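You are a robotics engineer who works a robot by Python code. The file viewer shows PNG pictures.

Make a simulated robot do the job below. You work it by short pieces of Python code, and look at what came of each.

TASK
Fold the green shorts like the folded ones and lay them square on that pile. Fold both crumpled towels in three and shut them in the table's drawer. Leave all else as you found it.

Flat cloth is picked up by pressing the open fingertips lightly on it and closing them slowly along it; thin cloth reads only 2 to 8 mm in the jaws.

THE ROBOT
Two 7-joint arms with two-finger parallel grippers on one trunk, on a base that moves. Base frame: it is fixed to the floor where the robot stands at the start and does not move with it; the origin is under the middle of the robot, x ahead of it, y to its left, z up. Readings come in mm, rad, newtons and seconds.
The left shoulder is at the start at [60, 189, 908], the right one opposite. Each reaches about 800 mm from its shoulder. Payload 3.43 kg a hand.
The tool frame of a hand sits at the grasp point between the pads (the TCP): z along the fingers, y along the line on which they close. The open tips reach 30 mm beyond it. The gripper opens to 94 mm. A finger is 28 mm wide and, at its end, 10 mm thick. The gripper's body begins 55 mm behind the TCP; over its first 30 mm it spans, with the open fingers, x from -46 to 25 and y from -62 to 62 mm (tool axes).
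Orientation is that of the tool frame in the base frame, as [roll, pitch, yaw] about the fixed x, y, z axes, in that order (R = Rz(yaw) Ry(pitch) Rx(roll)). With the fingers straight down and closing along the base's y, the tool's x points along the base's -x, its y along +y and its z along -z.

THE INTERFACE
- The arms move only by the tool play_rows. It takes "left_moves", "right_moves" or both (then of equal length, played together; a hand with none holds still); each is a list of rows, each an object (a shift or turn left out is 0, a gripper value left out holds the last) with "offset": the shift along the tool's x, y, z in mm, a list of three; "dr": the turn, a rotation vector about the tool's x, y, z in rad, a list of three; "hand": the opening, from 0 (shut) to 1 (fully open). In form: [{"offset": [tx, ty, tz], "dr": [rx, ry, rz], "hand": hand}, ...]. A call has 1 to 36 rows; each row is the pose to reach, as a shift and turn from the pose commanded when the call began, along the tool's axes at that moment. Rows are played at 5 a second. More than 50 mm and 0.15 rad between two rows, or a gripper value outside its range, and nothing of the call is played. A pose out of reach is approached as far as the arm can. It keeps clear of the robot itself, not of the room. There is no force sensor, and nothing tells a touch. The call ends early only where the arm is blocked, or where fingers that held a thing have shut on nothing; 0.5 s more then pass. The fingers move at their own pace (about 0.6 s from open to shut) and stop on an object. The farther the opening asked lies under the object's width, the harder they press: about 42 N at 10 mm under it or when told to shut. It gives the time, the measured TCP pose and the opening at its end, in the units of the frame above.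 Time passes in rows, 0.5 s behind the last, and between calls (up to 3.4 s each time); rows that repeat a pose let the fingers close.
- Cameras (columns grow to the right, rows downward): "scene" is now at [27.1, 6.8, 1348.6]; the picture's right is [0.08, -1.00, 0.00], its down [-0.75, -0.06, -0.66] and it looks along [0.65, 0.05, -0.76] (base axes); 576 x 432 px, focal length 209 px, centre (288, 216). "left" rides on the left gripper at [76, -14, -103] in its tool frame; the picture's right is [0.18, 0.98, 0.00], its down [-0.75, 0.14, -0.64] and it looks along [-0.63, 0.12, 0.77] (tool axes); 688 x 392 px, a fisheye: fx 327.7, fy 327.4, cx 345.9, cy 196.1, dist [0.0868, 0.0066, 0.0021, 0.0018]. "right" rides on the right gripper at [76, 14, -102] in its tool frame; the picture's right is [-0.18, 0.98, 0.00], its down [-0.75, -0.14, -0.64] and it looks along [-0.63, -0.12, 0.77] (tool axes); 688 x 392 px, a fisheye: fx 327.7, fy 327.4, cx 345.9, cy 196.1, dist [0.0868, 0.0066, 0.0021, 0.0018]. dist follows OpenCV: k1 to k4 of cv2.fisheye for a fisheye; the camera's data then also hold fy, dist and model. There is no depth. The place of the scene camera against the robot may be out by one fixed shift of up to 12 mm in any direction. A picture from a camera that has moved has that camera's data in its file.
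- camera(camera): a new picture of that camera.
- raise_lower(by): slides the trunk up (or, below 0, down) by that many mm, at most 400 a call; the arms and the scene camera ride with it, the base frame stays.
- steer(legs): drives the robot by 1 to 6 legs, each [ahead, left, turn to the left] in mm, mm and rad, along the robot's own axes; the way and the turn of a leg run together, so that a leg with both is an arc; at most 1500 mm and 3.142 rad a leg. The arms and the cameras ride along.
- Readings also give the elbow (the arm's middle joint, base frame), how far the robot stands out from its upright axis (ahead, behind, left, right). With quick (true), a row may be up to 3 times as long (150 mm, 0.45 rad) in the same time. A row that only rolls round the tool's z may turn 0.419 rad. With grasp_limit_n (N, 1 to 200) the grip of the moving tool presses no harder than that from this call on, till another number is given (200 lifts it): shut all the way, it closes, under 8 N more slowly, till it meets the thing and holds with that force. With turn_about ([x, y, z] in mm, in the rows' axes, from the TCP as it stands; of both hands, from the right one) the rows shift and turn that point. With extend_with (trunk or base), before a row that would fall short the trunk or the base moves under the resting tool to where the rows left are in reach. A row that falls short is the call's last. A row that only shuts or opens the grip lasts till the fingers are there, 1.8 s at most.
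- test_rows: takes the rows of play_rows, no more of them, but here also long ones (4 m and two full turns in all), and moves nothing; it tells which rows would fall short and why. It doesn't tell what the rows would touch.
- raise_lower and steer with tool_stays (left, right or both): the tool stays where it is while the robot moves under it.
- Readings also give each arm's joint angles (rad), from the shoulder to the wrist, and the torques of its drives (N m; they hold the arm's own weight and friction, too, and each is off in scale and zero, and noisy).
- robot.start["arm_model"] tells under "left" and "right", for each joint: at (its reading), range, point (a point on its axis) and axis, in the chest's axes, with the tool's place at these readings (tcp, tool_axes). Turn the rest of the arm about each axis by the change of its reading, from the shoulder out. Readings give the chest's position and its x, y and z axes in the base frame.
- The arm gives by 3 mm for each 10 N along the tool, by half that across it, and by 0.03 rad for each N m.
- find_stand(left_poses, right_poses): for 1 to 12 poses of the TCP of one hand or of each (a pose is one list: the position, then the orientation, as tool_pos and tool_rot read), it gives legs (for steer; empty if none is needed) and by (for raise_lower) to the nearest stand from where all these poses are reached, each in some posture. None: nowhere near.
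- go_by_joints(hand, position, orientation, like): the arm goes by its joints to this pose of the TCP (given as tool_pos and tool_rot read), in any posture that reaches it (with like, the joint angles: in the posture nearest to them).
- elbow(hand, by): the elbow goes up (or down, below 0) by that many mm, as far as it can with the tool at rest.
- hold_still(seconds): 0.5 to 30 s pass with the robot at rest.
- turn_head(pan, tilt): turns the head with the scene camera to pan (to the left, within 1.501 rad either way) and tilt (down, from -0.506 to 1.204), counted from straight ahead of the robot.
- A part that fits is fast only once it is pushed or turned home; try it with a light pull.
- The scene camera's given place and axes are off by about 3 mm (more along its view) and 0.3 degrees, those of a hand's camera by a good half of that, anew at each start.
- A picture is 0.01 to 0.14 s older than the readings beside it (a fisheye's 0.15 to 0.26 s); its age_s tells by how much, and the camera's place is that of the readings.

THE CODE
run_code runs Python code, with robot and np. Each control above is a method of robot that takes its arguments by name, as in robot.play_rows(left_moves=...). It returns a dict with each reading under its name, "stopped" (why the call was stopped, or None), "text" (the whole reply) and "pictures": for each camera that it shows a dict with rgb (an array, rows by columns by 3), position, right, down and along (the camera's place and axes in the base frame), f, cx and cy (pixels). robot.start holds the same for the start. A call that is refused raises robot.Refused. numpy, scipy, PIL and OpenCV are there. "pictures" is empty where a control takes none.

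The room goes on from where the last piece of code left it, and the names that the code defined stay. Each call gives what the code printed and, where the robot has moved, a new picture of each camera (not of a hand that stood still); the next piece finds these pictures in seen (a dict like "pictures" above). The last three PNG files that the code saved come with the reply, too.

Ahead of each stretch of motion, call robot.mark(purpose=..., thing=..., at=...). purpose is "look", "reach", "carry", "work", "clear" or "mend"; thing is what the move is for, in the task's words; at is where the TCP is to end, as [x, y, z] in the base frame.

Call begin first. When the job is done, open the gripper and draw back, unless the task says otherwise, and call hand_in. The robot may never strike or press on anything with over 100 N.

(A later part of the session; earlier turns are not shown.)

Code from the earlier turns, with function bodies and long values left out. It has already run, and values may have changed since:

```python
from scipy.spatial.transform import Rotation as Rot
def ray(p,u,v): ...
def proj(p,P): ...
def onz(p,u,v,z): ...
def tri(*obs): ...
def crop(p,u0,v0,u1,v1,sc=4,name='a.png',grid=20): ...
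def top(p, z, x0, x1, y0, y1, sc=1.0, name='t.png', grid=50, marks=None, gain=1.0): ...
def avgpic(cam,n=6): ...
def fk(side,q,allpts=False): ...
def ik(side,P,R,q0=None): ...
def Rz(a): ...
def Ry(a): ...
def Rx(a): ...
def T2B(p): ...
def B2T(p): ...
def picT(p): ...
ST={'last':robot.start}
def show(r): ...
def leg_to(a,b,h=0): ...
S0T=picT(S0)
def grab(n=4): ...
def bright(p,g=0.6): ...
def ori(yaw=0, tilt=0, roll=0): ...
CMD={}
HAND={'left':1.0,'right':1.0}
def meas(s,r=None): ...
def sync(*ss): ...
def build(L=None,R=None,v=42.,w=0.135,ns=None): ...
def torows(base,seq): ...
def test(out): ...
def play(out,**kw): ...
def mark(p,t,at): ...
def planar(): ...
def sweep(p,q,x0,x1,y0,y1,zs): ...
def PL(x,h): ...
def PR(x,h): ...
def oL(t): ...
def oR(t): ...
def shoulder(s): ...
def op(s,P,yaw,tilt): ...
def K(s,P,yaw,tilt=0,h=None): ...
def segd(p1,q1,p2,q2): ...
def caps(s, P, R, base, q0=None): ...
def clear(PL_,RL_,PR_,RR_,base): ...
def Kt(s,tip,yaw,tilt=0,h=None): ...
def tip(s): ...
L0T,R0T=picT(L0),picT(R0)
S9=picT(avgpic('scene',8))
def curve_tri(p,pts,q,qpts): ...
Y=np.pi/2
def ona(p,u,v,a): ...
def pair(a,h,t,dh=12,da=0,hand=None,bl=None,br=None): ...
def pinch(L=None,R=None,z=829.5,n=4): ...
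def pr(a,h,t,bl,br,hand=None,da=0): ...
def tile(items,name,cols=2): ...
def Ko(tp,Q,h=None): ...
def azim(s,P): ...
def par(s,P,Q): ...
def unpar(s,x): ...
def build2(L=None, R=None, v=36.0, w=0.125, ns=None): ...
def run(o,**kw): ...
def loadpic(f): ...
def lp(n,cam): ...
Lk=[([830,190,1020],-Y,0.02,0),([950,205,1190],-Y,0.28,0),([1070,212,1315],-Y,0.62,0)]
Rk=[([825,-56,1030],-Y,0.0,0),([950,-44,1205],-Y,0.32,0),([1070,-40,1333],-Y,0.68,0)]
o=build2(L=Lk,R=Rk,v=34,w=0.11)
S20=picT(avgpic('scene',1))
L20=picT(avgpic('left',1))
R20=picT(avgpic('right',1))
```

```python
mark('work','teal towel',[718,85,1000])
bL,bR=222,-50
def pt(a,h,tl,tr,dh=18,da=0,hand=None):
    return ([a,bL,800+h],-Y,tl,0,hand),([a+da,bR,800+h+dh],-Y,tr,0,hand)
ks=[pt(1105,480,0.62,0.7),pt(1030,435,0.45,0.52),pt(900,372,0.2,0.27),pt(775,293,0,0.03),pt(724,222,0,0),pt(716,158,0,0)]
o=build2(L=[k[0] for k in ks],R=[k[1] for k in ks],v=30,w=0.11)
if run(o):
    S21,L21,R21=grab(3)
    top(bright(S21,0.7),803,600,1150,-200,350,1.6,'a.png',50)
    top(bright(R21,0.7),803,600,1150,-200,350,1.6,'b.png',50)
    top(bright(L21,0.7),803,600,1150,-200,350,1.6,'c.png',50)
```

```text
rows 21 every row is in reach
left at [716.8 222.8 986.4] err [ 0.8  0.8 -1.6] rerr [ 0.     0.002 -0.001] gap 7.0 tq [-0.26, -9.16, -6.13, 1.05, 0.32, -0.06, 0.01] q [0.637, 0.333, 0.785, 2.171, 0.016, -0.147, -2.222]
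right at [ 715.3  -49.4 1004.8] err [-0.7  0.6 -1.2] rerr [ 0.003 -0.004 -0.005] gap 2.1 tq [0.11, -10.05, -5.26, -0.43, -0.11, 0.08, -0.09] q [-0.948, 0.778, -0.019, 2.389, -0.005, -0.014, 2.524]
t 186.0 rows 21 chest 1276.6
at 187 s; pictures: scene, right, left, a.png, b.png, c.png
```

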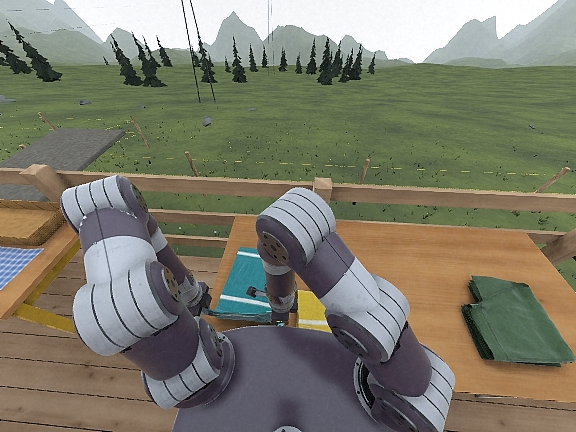

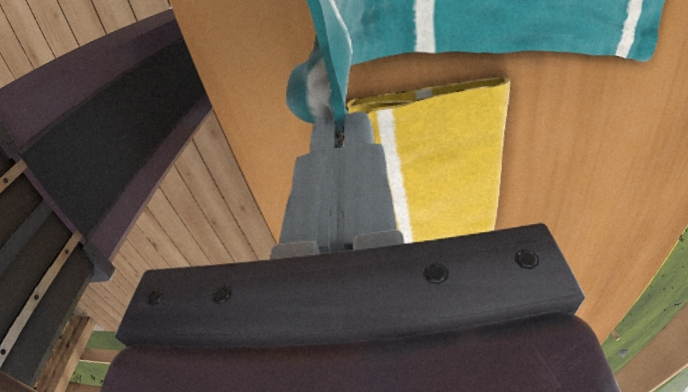

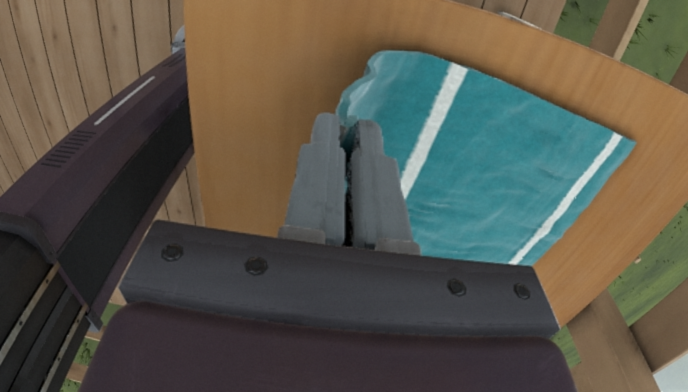

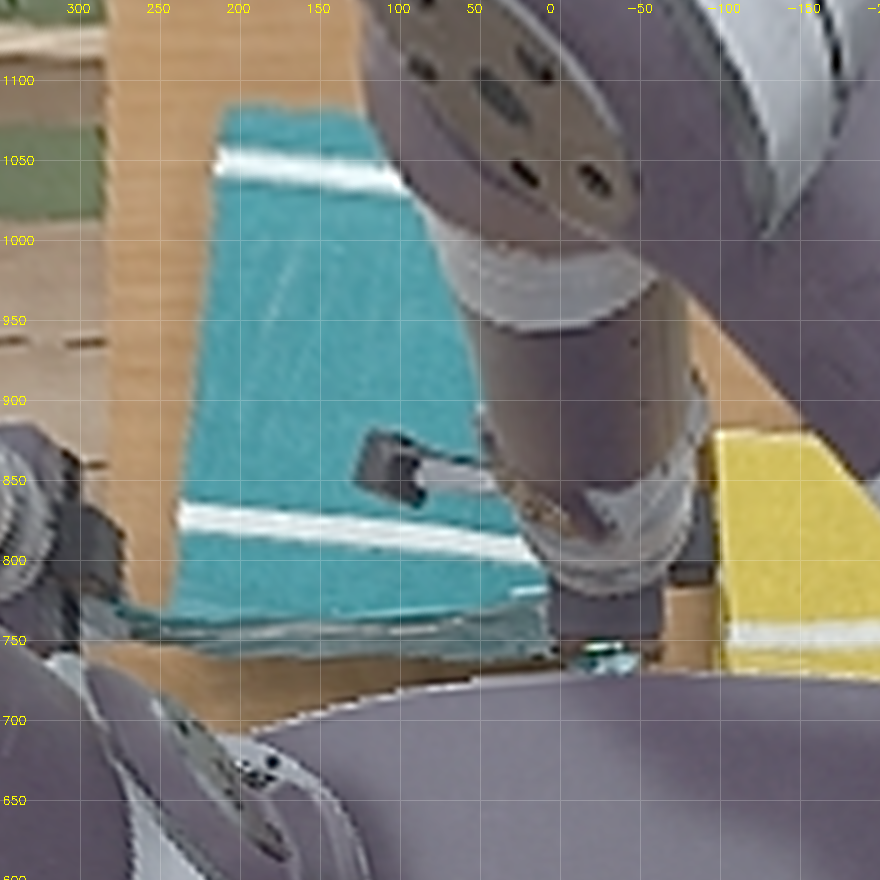

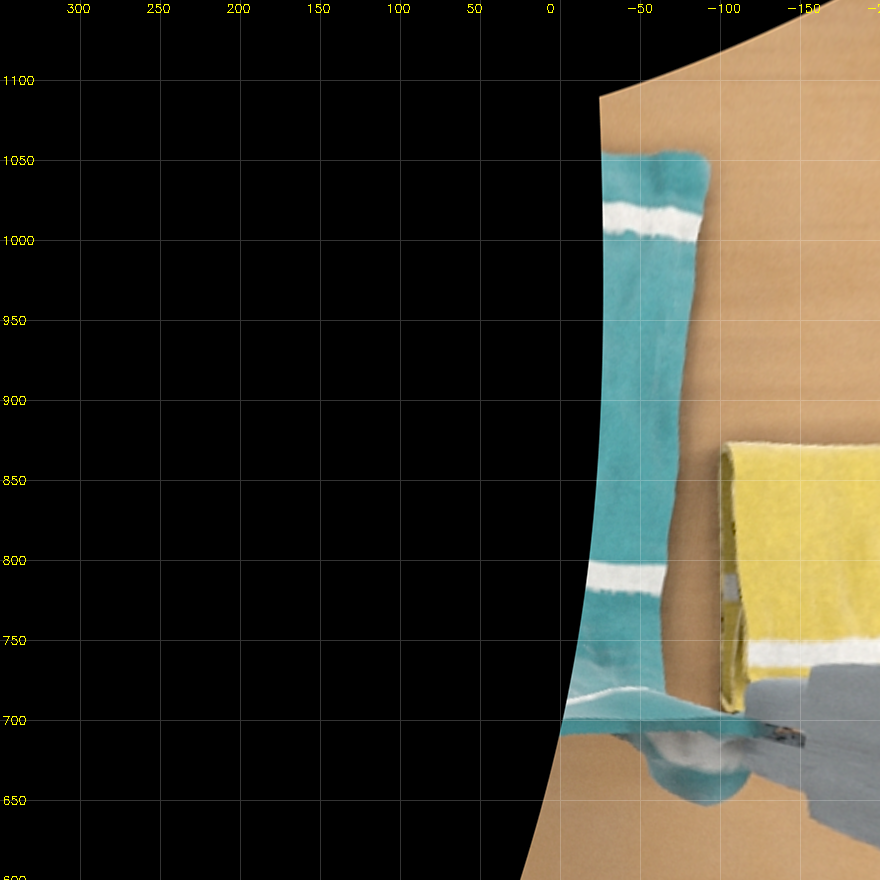

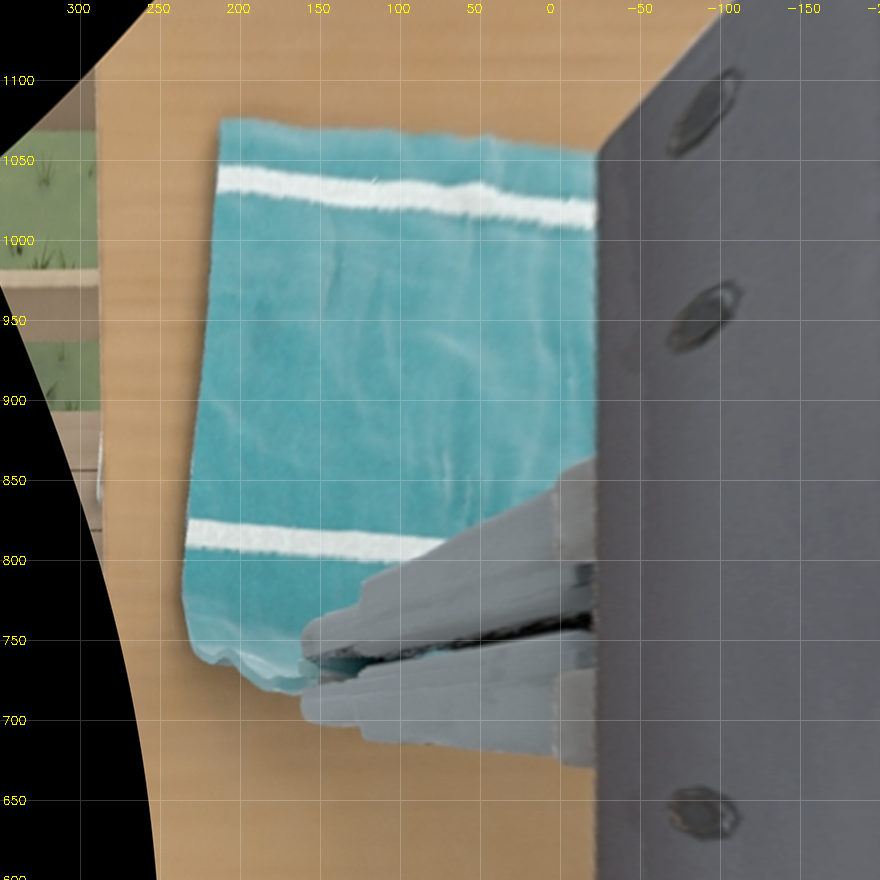

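```python
mark('work','teal towel',[870,82,842])
y5=-Y-0.087
Lk=[([742,224,935],y5,-0.05,0),([792,223,898],y5,-0.15,0),([843,221,848],y5,-0.3,0),([869,219,813],y5,-0.35,0)]
Rk=[([724,-49,960],y5,-0.05,0),([780,-51,915],y5,-0.15,0),([841,-54,855],y5,-0.27,0),([870,-56,813],y5,-0.3,0)]
o=build2(L=Lk,R=Rk,v=26,w=0.11)
if run(o):
    Lk=[([871,219,815],y5,-0.2,0,0.45),([903,217,824],y5,-0.1,0,0.48),([930,212,870],y5,0,0,0.48),([975,203,905],y5,0,0,0.45)]
    Rk=[([870,-56,815],y5,-0.2,0,0.45),([898,-59,824],y5,-0.1,0,0.48),([920,-62,870],y5,0,0,0.48),([960,-66,905],y5,0,0,0.45)]
    o=build2(L=Lk,R=Rk,v=28,w=0.12,ns=[3,2,2,2]); r=run(o)
    S21,L21,R21=grab(3)
    top(bright(S21,0.7),806,600,1150,-200,350,1.6,'a.png',50)
    top(bright(R21,0.7),806,600,1150,-200,350,1.6,'b.png',50)
    top(bright(L21,0.7),806,600,1150,-200,350,1.6,'c.png',50)
```

```text
rows 11 every row is in reach
left at [878.8 222.4 839.6] err [ 0.1 -0.1 -1.6] rerr [-0.003  0.001  0.   ] gap 5.2 tq [-0.21, -16.43, -7.92, -1.12, 0.11, 0.39, 0.01] q [0.361, 1.23, 0.424, 1.189, 0.002, 0.649, -2.018]
right at [877.6 -51.4 841.8] err [ 0.3 -0.4  0.1] rerr [ 0.004 -0.001  0.001] gap 2.1 tq [0.51, -14.33, -7.28, -1.81, -0.21, 0.49, -0.07] q [-0.607, 1.539, -0.147, 1.36, 0.005, 0.684, 2.257]
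t 189.3 rows 11 chest 1276.8
rows 10 every row is in reach
left at [975.6 203.2 934.1] err [ 0.6  0.2 -0.9] rerr [-0.004  0.002  0.   ] gap 42.0 tq [-0.99, -16.31, -8.79, -1.81, 0.3, -0.02, 0.02] q [0.243, 0.92, 0.449, 1.335, 0.003, 0.44, -1.899]
right at [959.5 -65.6 934.7] err [-0.5  0.4 -0.3] rerr [-0.005 -0.     0.002] gap 42.3 tq [-0.22, -14.77, -8.45, -2.92, -0.19, -0.09, -0.03] q [-0.483, 1.241, -0.131, 1.571, -0.01, 0.461, 2.147]
t 191.9 rows 10 chest 1276.7
at 192 s; pictures: scene, right, left, a.png, b.png, c.png
```

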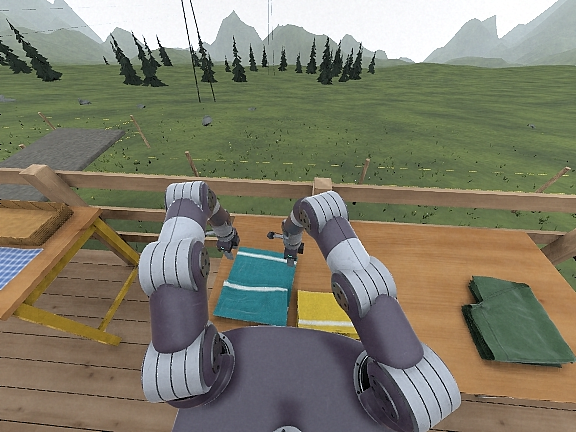

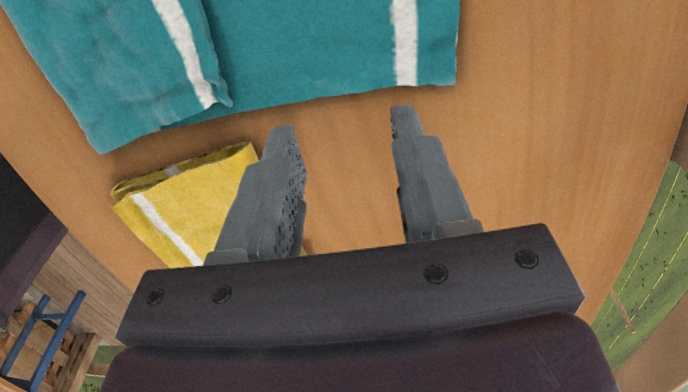

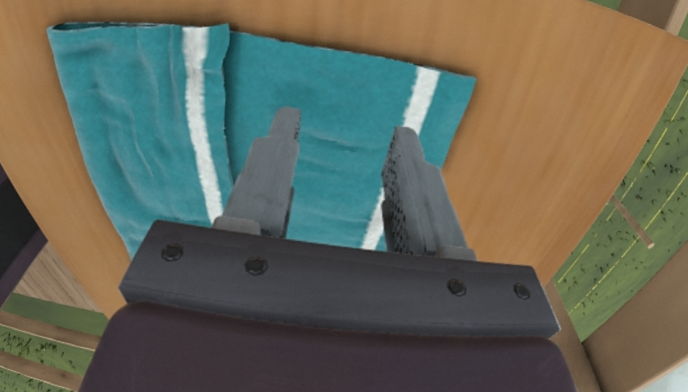

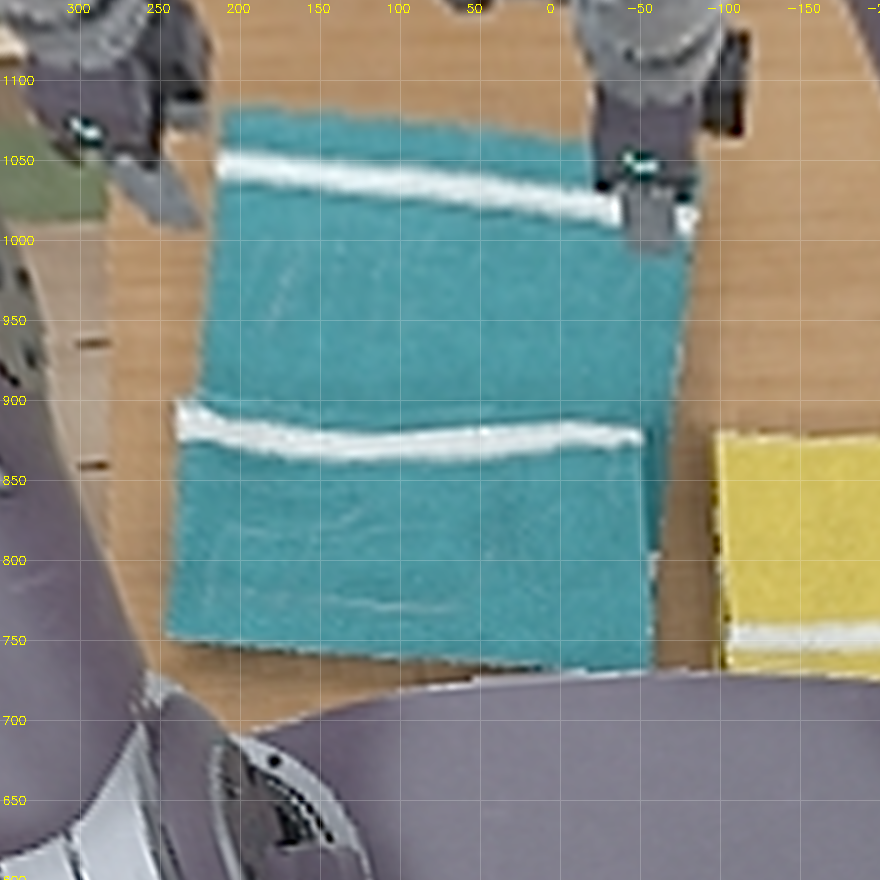

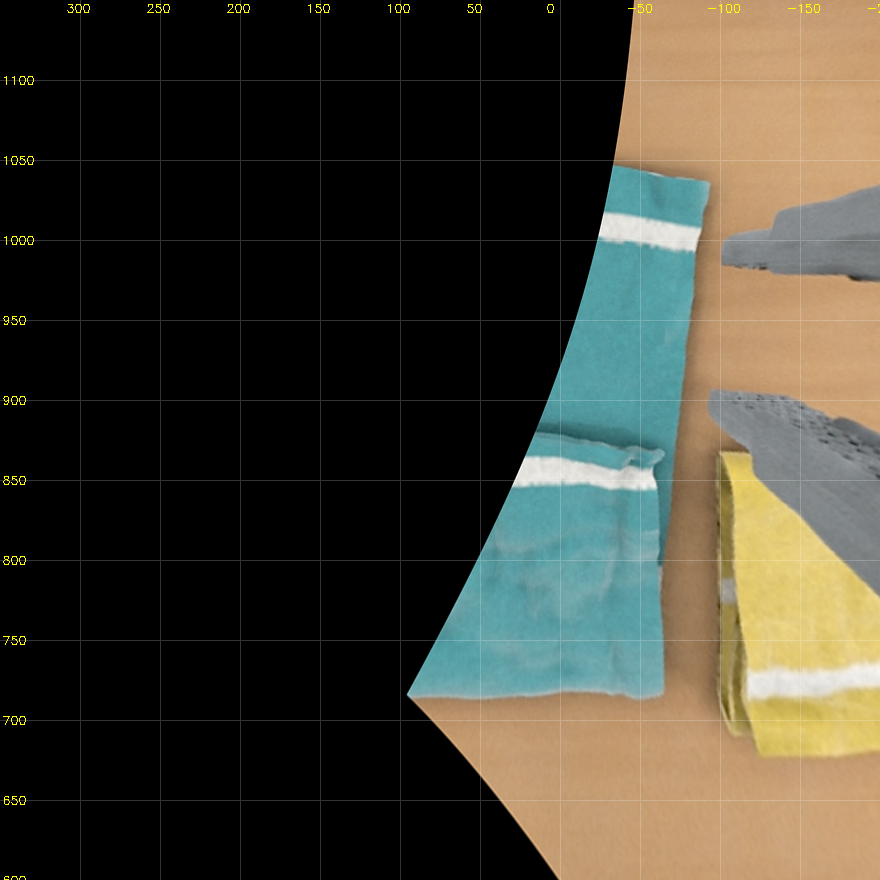

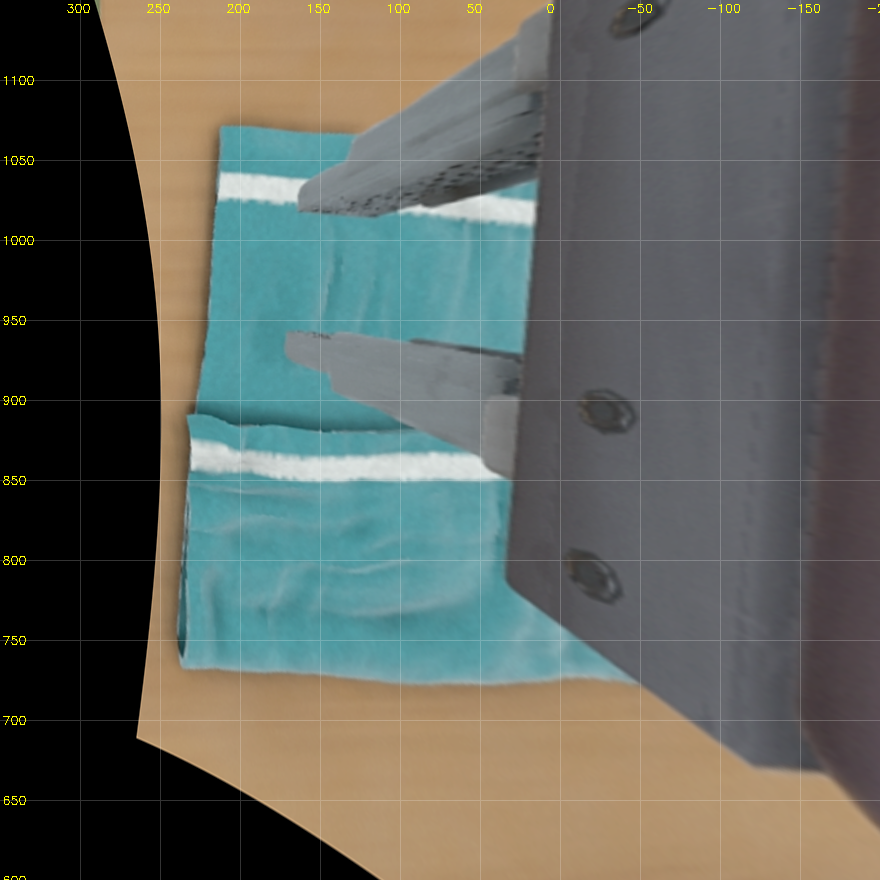

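```python
mark('reach','teal towel',[1056,195,832])
o=build2(L=[([1056,195,835],y5,0,0,0.45),([1056,195,811],),([1056,195,799.5],),([1056,195,799.5],None,None,None,0.0),(None,)],
         R=[([1027,-72,835],y5-0.03,0,0,0.45),([1027,-72,811],),([1027,-72,799.5],),([1027,-72,799.5],None,None,None,0.0),(None,)],v=30,ns=[0,1,2,4,1])
if run(o):
    S22,L22,R22=grab(2)
    top(bright(S22,0.7),806,600,1150,-200,350,1.6,'a.png',50)
```

```text
rows 12 every row is in reach
STOPPED time_s: 200.8
left_tool_pos: [1010.8, 368.9, 832.3]
left_tool_rot: [-3.14, 0.007, 1.653]
left_finger_gap: 10.5
left_joint angles: [0.192, 1.56, 0.166, 0.698, 0.009, 0.719, -1.85]
left_joint torques: [-0.4, -17.09, -9.04, -3.44, 0.21, -0.23, 0.03]
left_elbow: [818.0, 297.9, 1220.0]
right_tool_pos: [1025.8, 100.0, 832.2]
right_tool_rot: [-3.14, -0.005, 1.62]
right_finger_gap: 13.6
right_joint angles: [-0.408, 1.731, -0.195, 0.901, 0.007, 0.702, 2.089]
right_joint torques: [0.55, -14.95, -8.35, -3.18, -0.18, -0.03, -0.1]
right_elbow: [854.0, -11.1, 1221.9]
left joints allow a turn about the tool'
left at [1058.1  195.7  832.3] err [0. 0. 0.] rerr [0. 0. 0.] gap 10.5 tq [-0.4, -17.09, -9.04, -3.44, 0.21, -0.23, 0.03] q [0.192, 1.56, 0.166, 0.698, 0.009, 0.719, -1.85]
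right at [1028.2  -71.9  832.2] err [0. 0. 0.] rerr [0. 0. 0.] gap 13.6 tq [0.55, -14.95, -8.35, -3.18, -0.18, -0.03, -0.1] q [-0.408, 1.731, -0.195, 0.901, 0.007, 0.702, 2.089]
t 200.8 rows 12 chest 1276.4
at 201 s; pictures: scene, right, left, a.png
```

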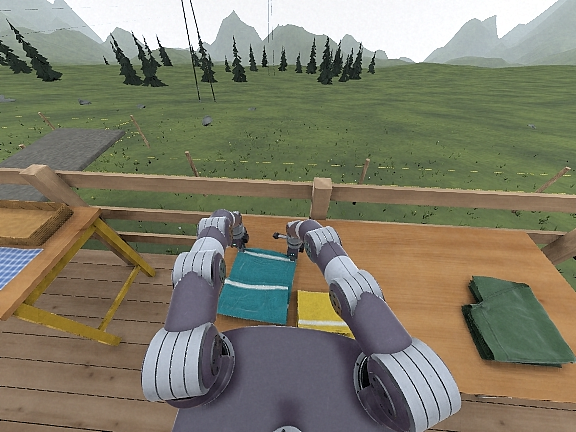

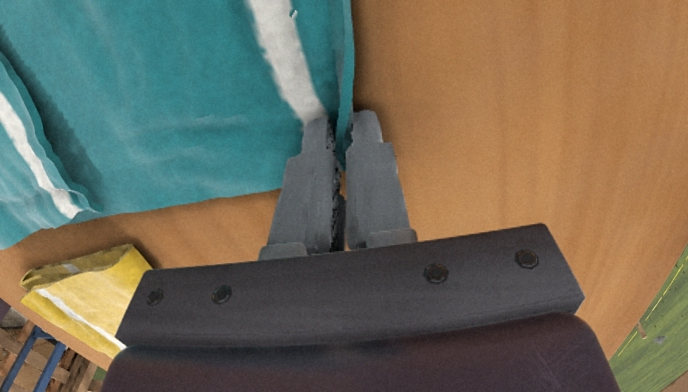

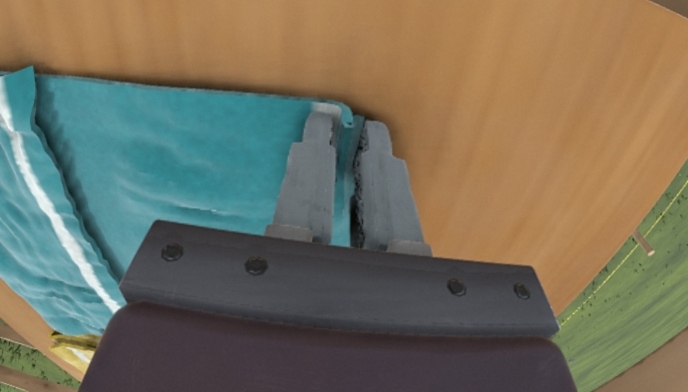

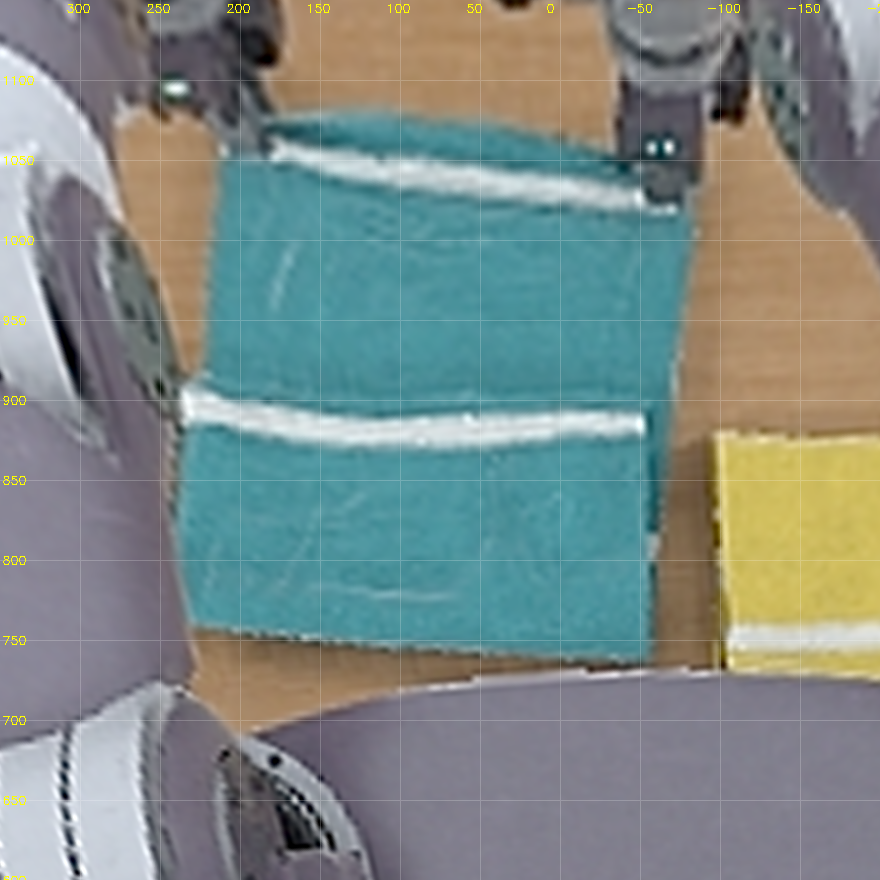

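```python
print(ST['last']['stopped']); print(ST['last']['text'][550:])
```

```text
stopped in row 10 (right hand): the held thing left the tool; the commanded pose is now the measured one
, 1221.9]
left joints allow a turn about the tool's z of: [1.047, -4.712]
right joints allow a turn about the tool's z of: [0.873, -5.061]
trunk travel left (down, up): [-849.0, 141.0]
robot x, y, heading: [498.7, -7.7, 0.162]
stands out: [620.0, 260.0, 390.0, 270.0]
chest position: [501.0, -4.5, 1276.4]
chest axes: [[0.9867, 0.1628, -0.0024], [-0.1628, 0.9867, -0.0009], [0.0022, 0.0013, 1.0]]
head pan, tilt: [0.077, 0.855]
stopped in row 10 (right hand): the held thing left the tool; the commanded pose is now the measured one
at 201 s; pictures: none, as the robot has not moved
```

```python
HAND['left']=0.11;HAND['right']=0.14
o=build(L=[(CMD['left'][0]-[0,0,1.5],None,0.0),(None,None,0)],R=[(CMD['right'][0]-[0,0,1.5],None,0.0),(None,None,0)],ns=[1,1]); r=play(o)
```

```text
left at [1057.6  195.6  831.9] err [-0.4 -0.1  1.1] rerr [ 0.     0.002 -0.   ] gap 4.2 tq [-1.04, -16.38, -8.04, -2.22, 0.37, 0.04, 0.01] q [0.192, 1.567, 0.162, 0.693, 0.009, 0.724, -1.85]
right at [1028.2  -71.7  831.7] err [0.  0.2 1. ] rerr [-0.002  0.    -0.   ] gap 3.8 tq [0.17, -14.22, -8.44, -3.4, -0.16, -0.13, -0.08] q [-0.408, 1.738, -0.197, 0.888, 0.007, 0.709, 2.089]
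t 201.5 rows 2 chest 1276.5
at 202 s; pictures: scene, right, left
```

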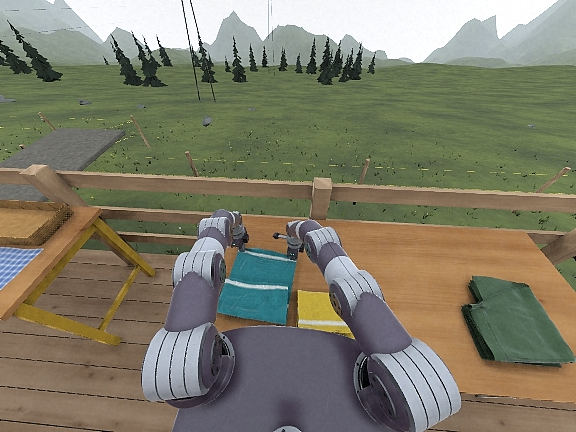

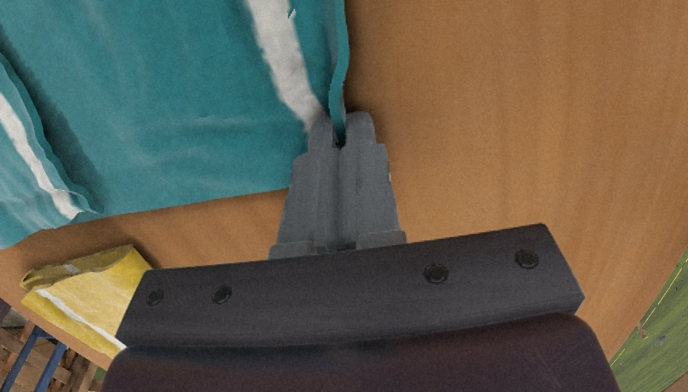

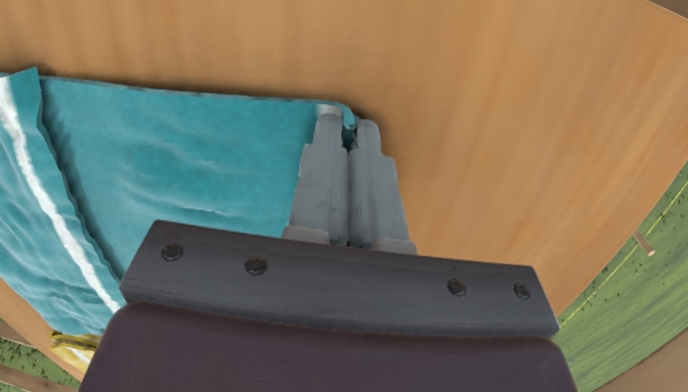

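```python
mark('work','teal towel',[773,85,850])
Lk=[([1027,197,858],y5,0,0),([966,203,908],y5,0,0),([896,208,914],y5,0.05,0),([826,214,872],y5,0.12,0),([783,218,820],y5,0.2,0)]
Rk=[([999,-69,858],y5,0,0),([940,-64,908],y5,0,0),([872,-58,914],y5,0.05,0),([804,-52,872],y5,0.12,0),([763,-48,820],y5,0.18,0)]
o=build2(L=Lk,R=Rk,v=28,w=0.11)
r=run(o)
if r and not r['stopped']:
    mark('clear','teal towel',[740,85,960])
    Lk=[([780,218,822],y5,0.15,0,0.42),([750,221,828],y5,0.1,0,0.5),([738,222,865],y5,0,0,0.5),([745,200,930],y5,0,0,0.5)]
    Rk=[([760,-48,822],y5,0.13,0,0.42),([731,-45,828],y5,0.05,0,0.5),([720,-45,865],y5,0,0,0.5),([725,-75,930],y5,0,0,0.5)]
    o=build2(L=Lk,R=Rk,v=28,w=0.12,ns=[3,2,2,2]); r=run(o)
    S23,L23,R23=grab(3)
    top(bright(S23,0.7),812,600,1050,-450,350,1.6,'a.png',50)
    top(bright(L23,0.7),812,600,1050,-200,350,1.6,'c.png',50)
```

```text
rows 15 every row is in reach
left at [776.6 214.5 848.2] err [-1.1 -0.8 -1.2] rerr [-0. -0.  0.] gap 4.2 tq [-0.51, -10.99, -5.28, 1.57, 0.24, -0.14, 0.03] q [0.471, 0.833, 0.949, 1.688, 0.002, -0.531, -2.128]
right at [758.6 -52.6 848.4] err [-0.7 -0.7 -1.1] rerr [-0.001 -0.     0.001] gap 3.5 tq [-0.06, -11.52, -5.47, 0.29, -0.17, -0.06, -0.04] q [-0.827, 1.162, 0.316, 1.93, 0.002, -0.449, 2.48]
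t 205.2 rows 15 chest 1277.5
rows 10 every row is in reach
left at [744.  198.6 958.4] err [-1.  -1.4 -1.6] rerr [-0.    -0.002  0.   ] gap 47.2 tq [-0.63, -9.34, -6.23, 1.03, 0.2, 0.11, 0.09] q [0.475, 0.44, 0.822, 2.061, 0.0, -0.183, -2.129]
right at [724.5 -75.  958.9] err [-0.5  0.  -1.1] rerr [-0.002  0.001  0.   ] gap 46.9 tq [-0.44, -10.33, -5.9, -0.26, -0.04, 0.08, -0.02] q [-0.864, 0.787, 0.274, 2.215, 0.009, -0.134, 2.51]
t 208.4 rows 10 chest 1277.5
at 208 s; pictures: scene, right, left, a.png, c.png
```

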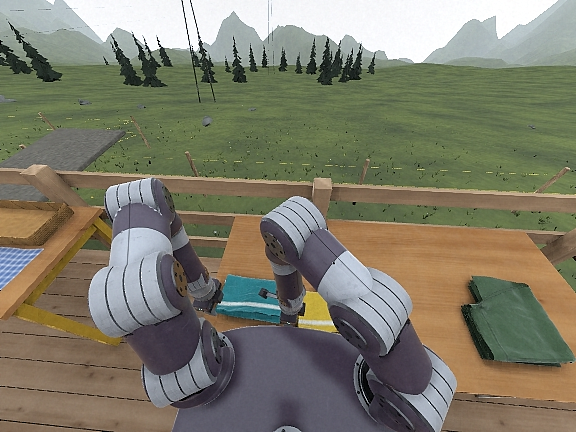

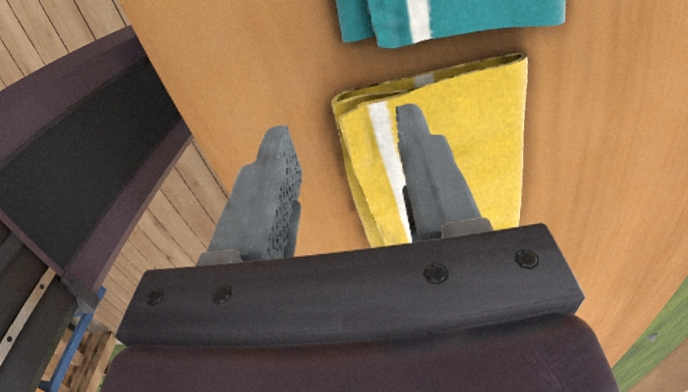

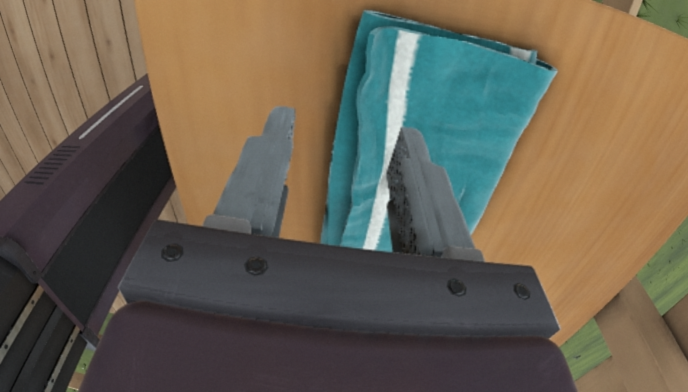

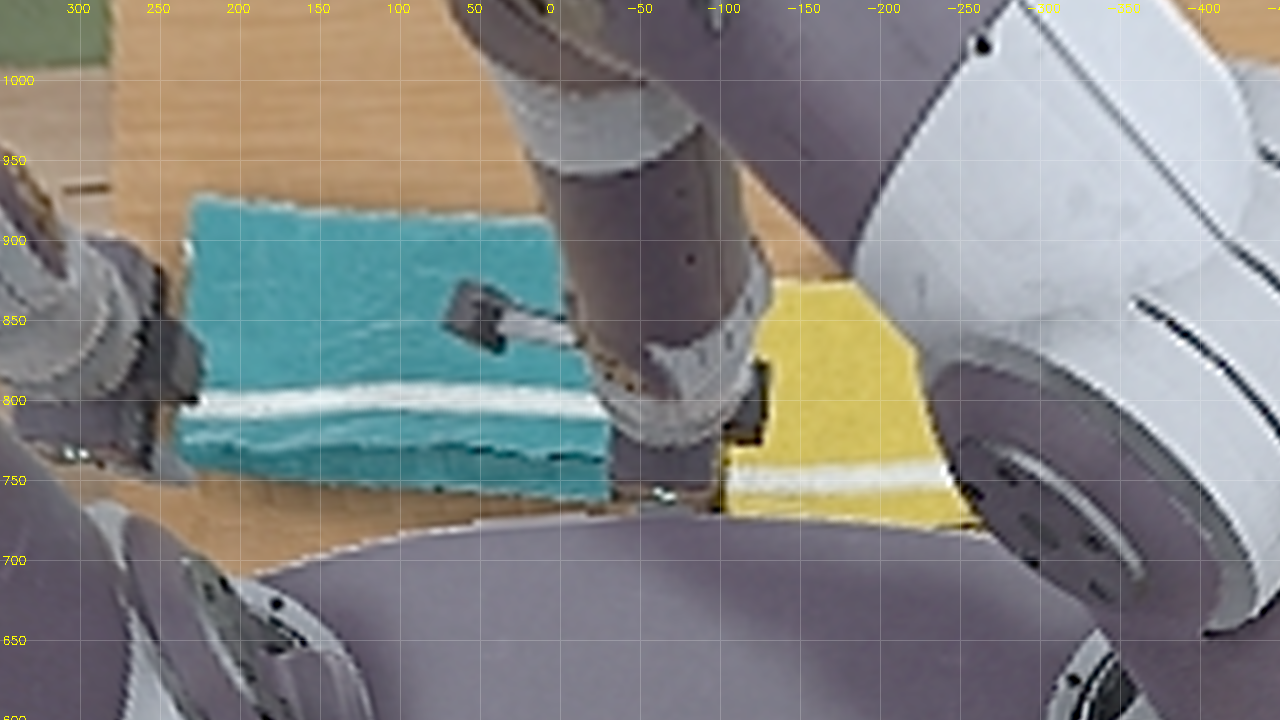

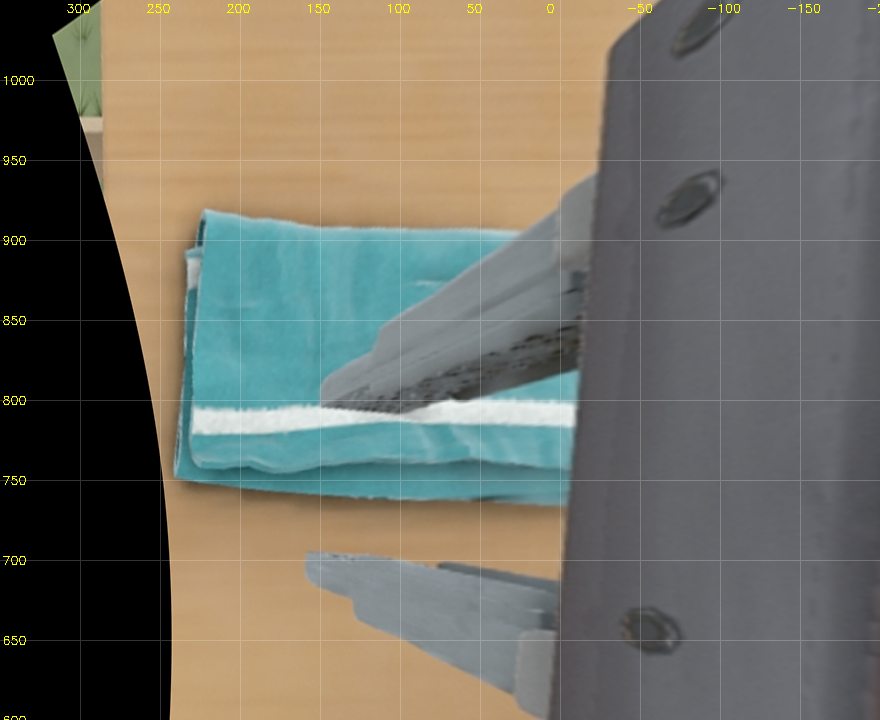

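```python
mark('reach','drawer',[545,-84,682])
r=robot.steer(legs=[leg_to(-50,-84,0)]); show(r)
r=robot.raise_lower(by=-170); show(r); sync()
S24,L24,R24=grab(5)
crop(bright(S24,0.8),230,170,390,260,8,'a.png',10)
```

```text
left T [212.9 205.5 958.2] rot [-3.141, 0.0, 1.653] gap 47.2 q [0.476, 0.44, 0.822, 2.061, 0.0, -0.185, -2.129]
right T [194.3 -68.2 958.7] rot [-3.141, 0.002, 1.651] gap 46.9 q [-0.864, 0.785, 0.274, 2.215, 0.009, -0.134, 2.512]
t 211.7 base T [-41.  -81.4] -0.002 chest z 1277.4 stopped None
left T [211.8 205.4 788.5] rot [3.14, 0.0, 1.653] gap 47.2 q [0.476, 0.438, 0.827, 2.056, -0.002, -0.183, -2.129]
right T [192.8 -68.7 789.4] rot [3.14, 0.002, 1.653] gap 46.9 q [-0.864, 0.78, 0.286, 2.208, 0.009, -0.134, 2.51]
t 214.3 base T [-41.1 -81.4] -0.002 chest z 1108.1 stopped None
at 214 s; pictures: scene, right, left, a.png
```

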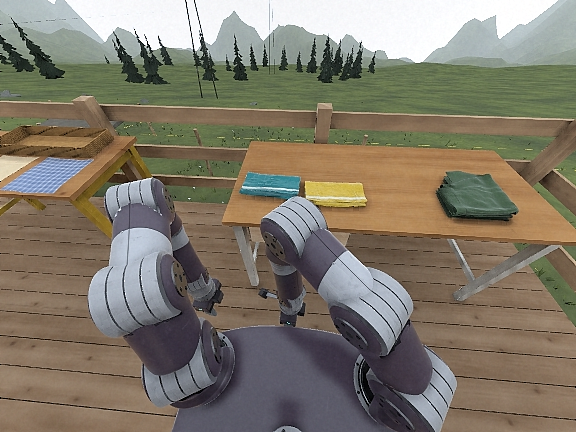

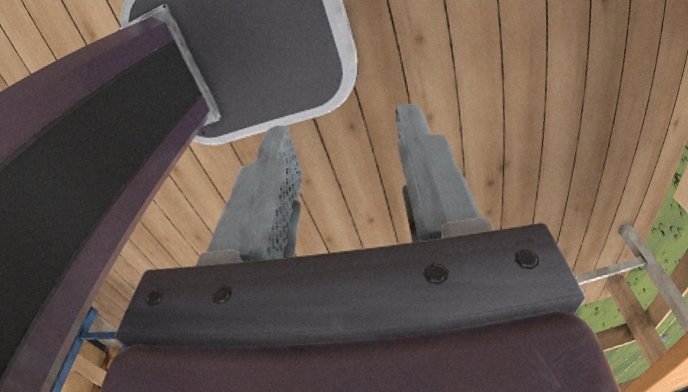

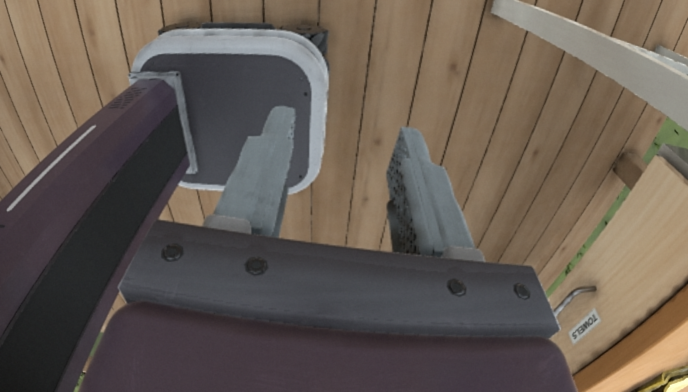

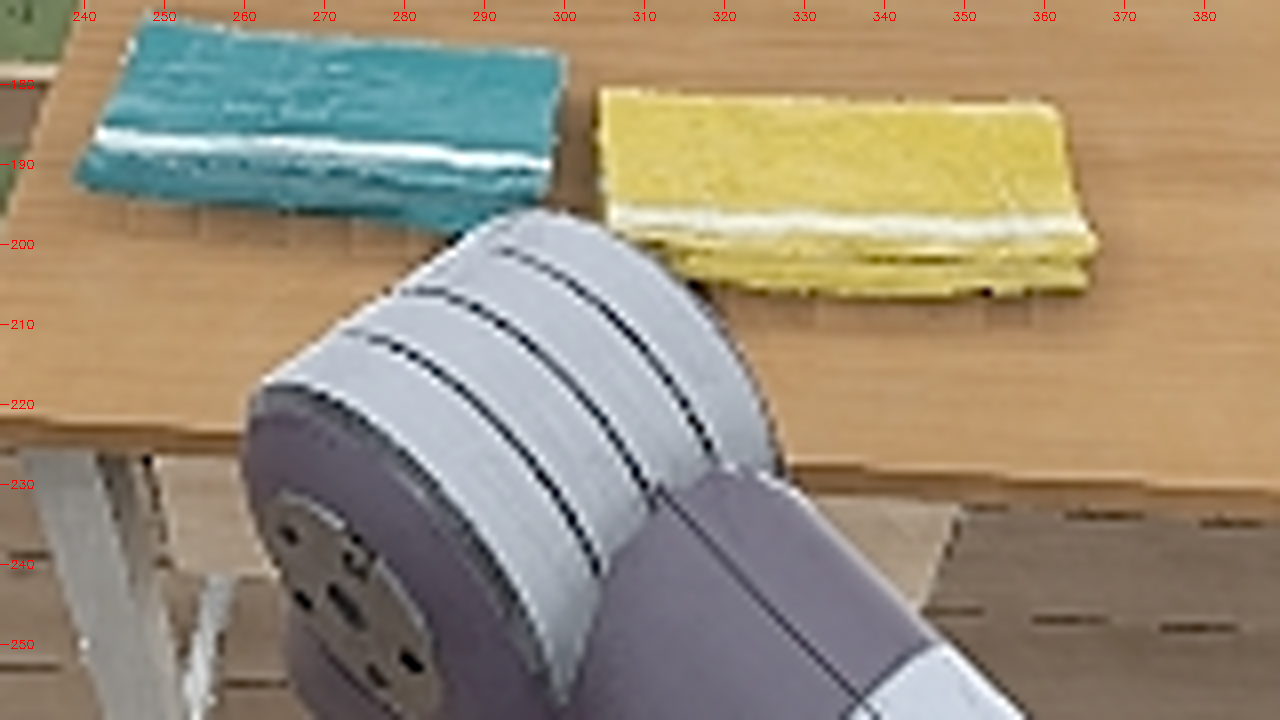

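```python
print('left post',tri((L24,596,289),(S0T,284,217.5),(S9,100.5,371)))
print('left corner',tri((L24,578,291),(S0T,284.5,224),(S9,98,380.5),(L0T,163,156)))
print('right corner',tri((S0T,308.5,222.3),(L0T,85,156),(R0T,447,228),(S9,123,379)))
print('right post',tri((S0T,307.7,216.8),(L0T,94.5,181),(S9,127,368)))
QH=ori(-Y,1.15)
B3=(-41,-81,0,1108)
for a in(470,565,280): print(caps('right',np.array([a,-84,682])-30*QH[:,2],QH,B3)[1:])
```

```text
left post (array([588.3, -27.4, 686.7]), [5.6, 6.2, 4.9])
left corner (array([555.8, -29.2, 684.7]), [3.7, 4.1, 4.1, 2.4])
right corner (array([ 552.1, -126.6,  684.8]), [6.7, 2.8, 7.5, 5.5])
right post (array([ 585.2, -127.3,  688. ]), [4.0, 3.7, 3.2])
(np.float64(0.0012097243756572548), array([-0.66497089,  1.52530953,  0.24308057,  1.52344263,  0.6308493 ,
       -1.26878513,  1.66756226]))
(np.float64(0.0015085739515685822), array([-0.51033849,  1.62779364,  0.09408829,  1.28646685,  0.54556952,
       -1.03374229,  1.4950211 ]))
(np.float64(0.0014113031397674479), array([-1.32246741,  1.53429514,  0.36974178,  1.76255323,  1.1469351 ,
       -1.32631904,  2.09508897]))
at 214 s; pictures: none, as the robot has not moved
```

```python
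def QHf(tl,ya):
    Q=ori(-Y,tl); return Rot.from_rotvec(Q[:,1]*ya).as_matrix()@Q
for tl,ya in((1.1,0),(1.1,0.35),(1.0,0.45),(1.15,0.5)):
    QH=QHf(tl,ya); print(tl,ya,QH[:,2].round(2),QH[:,1].round(2))
    bar=np.array([554,-80,685.]); T=bar+12*QH[:,2]
    o=build2(R=[([330,-110,730],-Y,0.6,0,0.35),Ko(T-70*QH[:,2],QH,0.3),Ko(T,QH),Ko(T-[100,0,0],QH),Ko(T-[200,0,0],QH),Ko(T-[300,0,0],QH)],v=45); test(o)
```

```text
1.1 0 [ 0.89  0.   -0.45] [0.45 0.   0.89]
rows 22 right hand would fall short: row 20, 21, 22 (row 20: the arm would meet the robot's body; short by 8.0 mm and 0.0 rad; the last pose is in reach with the trunk moved by -300.0 mm; with extend_with the robot looks for a place from which the rows are in reach)
1.1 0.35 [ 0.84  0.34 -0.43] [0.45 0.   0.89]
rows 22 right hand would fall short: row 22 (row 22: the arm would meet the robot's body; short by 36.0 mm and 0.0 rad; another posture of the arm reaches the last pose; with extend_with the robot looks for a place from which the rows are in reach)
1.0 0.45 [ 0.76  0.43 -0.49] [0.54 0.   0.84]
rows 21 every row is in reach
1.15 0.5 [ 0.8   0.48 -0.36] [0.41 0.   0.91]
rows 22 right hand would fall short: row 22 (row 22: the arm would meet the robot's body; short by 12.0 mm and 0.0 rad; the last pose is in reach with the trunk moved by -50.0 mm; with extend_with the robot looks for a place from which the rows are in reach)
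at 214 s; pictures: scene
```

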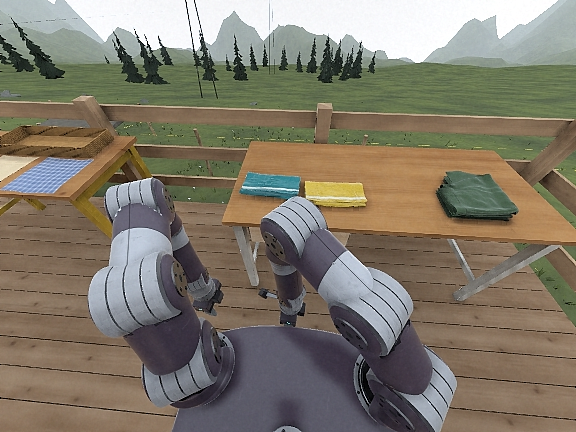

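```python
QH=QHf(1.0,0.45); dH=QH[:,2]; bar=np.array([554,-82,685.]); T=bar+12*dH
o=build2(R=[([340,-110,740],-Y,0.6,0,0.4),Ko(T-62*dH,QH,0.34)],v=40)
if run(o):
    S25,L25,R25=grab(3)
    crop(bright(R25,0.7),100,0,600,260,3,'a.png',20)
    print([proj(R25,X).round() for X in([555,-29,685],[554,-80,685],[553,-127,685],[588,-27,687],[585,-127,688])])
```

```text
rows 10 every row is in reach
right at [ 493.7 -115.8  723.2] err [ 0.3  1.  -0.7] rerr [-0.002  0.    -0.004] gap 30.8 tq [-0.28, -13.19, -6.9, -1.6, -0.08, -1.11, -0.04] q [-0.209, 1.297, 0.407, 1.492, -0.302, -1.115, 1.822]
t 217.5 rows 10 chest 1108.2
[array([333.,  15.]), array([346.,  99.]), array([358., 176.]), array([366.,  18.]), array([388., 165.])]
at 218 s; pictures: scene, right, a.png
```

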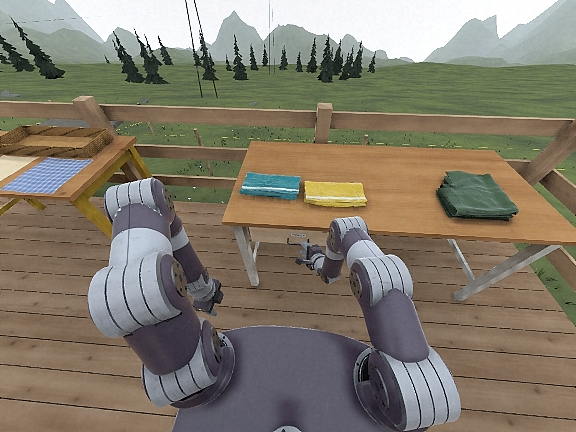

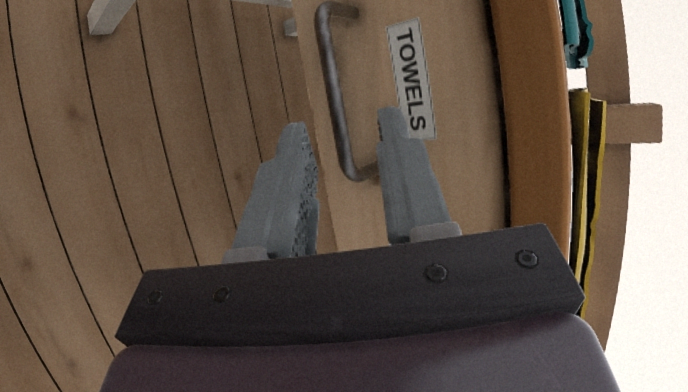

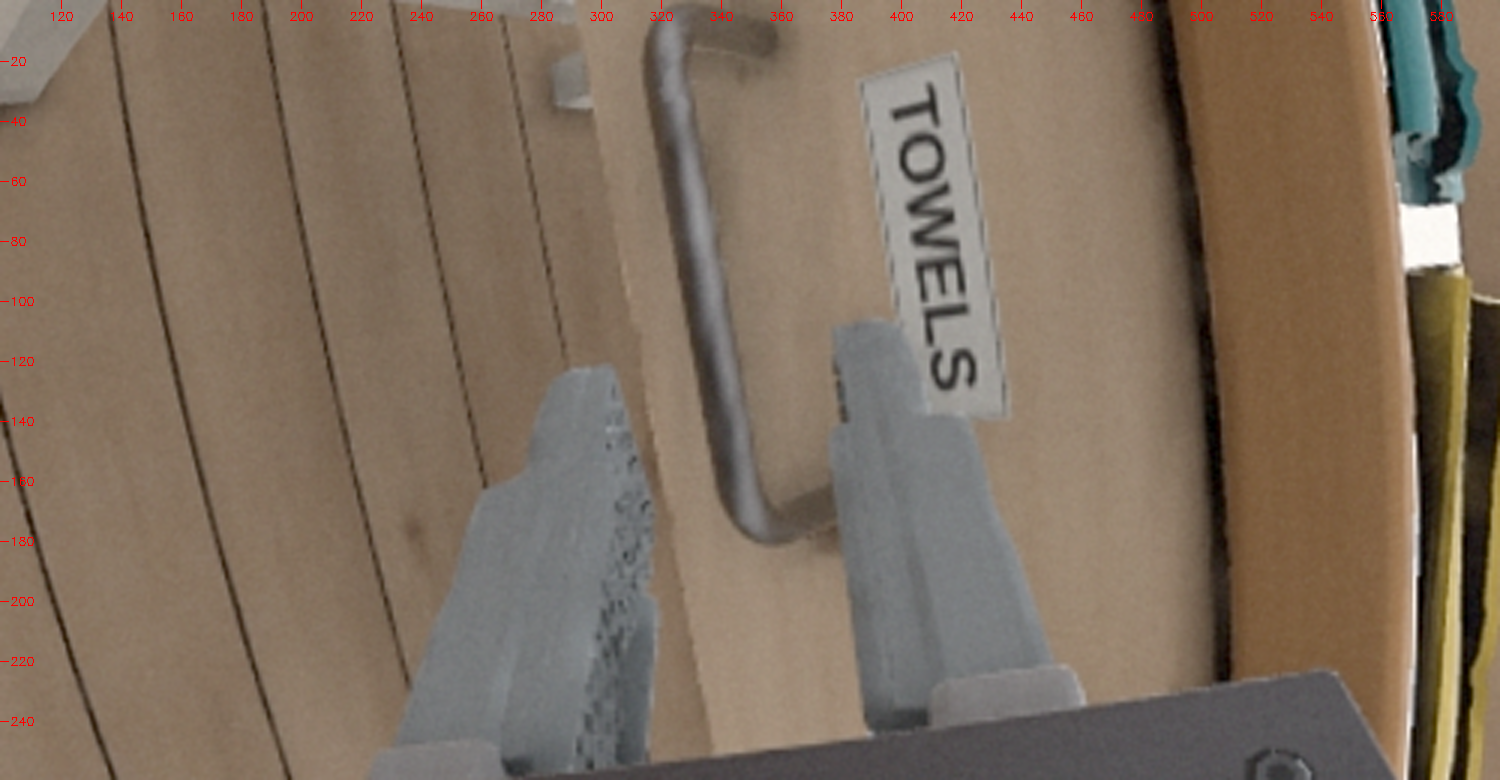

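```python
P,Q=meas('right')
for X,e in(tri((R25,321,9),(S9,98,380.5),(S0T,284.5,224)),tri((R25,321,9),(L24,578,291),(L0T,163,156)),tri((R25,350,177),(R0T,447,228),(L0T,85,156)),tri((R25,350,177),(S9,123,379),(S0T,308.5,222.3)),tri((R25,358,13),(L24,596,289),(S9,100.5,371))):
    print(X,e,(Q.T@(X-P)).round(1))
# known bar width and length as scale
print([ona(R25,*uv,554).round() for uv in[(321,9),(334,97),(350,177)]])
print([ona(R25,*uv,586).round() for uv in[(358,13),(309,100),(499,100),(387,27),(436,138)]], ona(R25,571,100,568).round(),ona(R25,503,100,568).round())
```

```text
[555.9 -27.  683.8] [6.6, 3.1, 6.0] [ 48.3   0.4 104.7]
[550.3 -26.4 684. ] [2.7, 0.5, 3.0] [ 50.9  -2.5 100.6]
[ 554.8 -129.2  676.7] [1.4, 2.5, 1.9] [-45.1  -6.1  63.2]
[ 550.8 -126.3  688.7] [6.2, 3.3, 5.4] [-38.3   1.8  55.6]
[585.9 -22.5 683.9] [0.8, 2.8, 3.5] [ 41.5  16.7 129.4]
[array([554., -23., 678.]), array([554., -77., 676.]), array([ 554., -128.,  678.])]
[array([586., -22., 683.]), array([586., -73., 626.]), array([586., -93., 765.]), array([586., -38., 702.]), array([ 586., -111.,  725.])] [568. -96. 803.] [568. -93. 771.]
at 218 s; pictures: none, as the robot has not moved
```

```python
bar=np.array([550,-82,680.5]); T=bar+16*dH
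o=build(R=[Ko(T-25*dH,QH,0.3),Ko(T,QH,0.3),Ko(T,QH,0.0)],v=25,ns=[2,2,1]); r=play(o)
```

```text
right at [537.2 -88.4 689.5] err [-2.2 -0.3  2.2] rerr [ 0.001 -0.002 -0.007] gap 12.6 tq [-1.34, -13.65, -8.29, -3.46, -0.33, -0.45, -0.07] q [-0.258, 1.496, 0.29, 1.229, -0.279, -0.942, 1.883]
t 219.1 rows 5 chest 1108.2
at 219 s; pictures: scene, right
```

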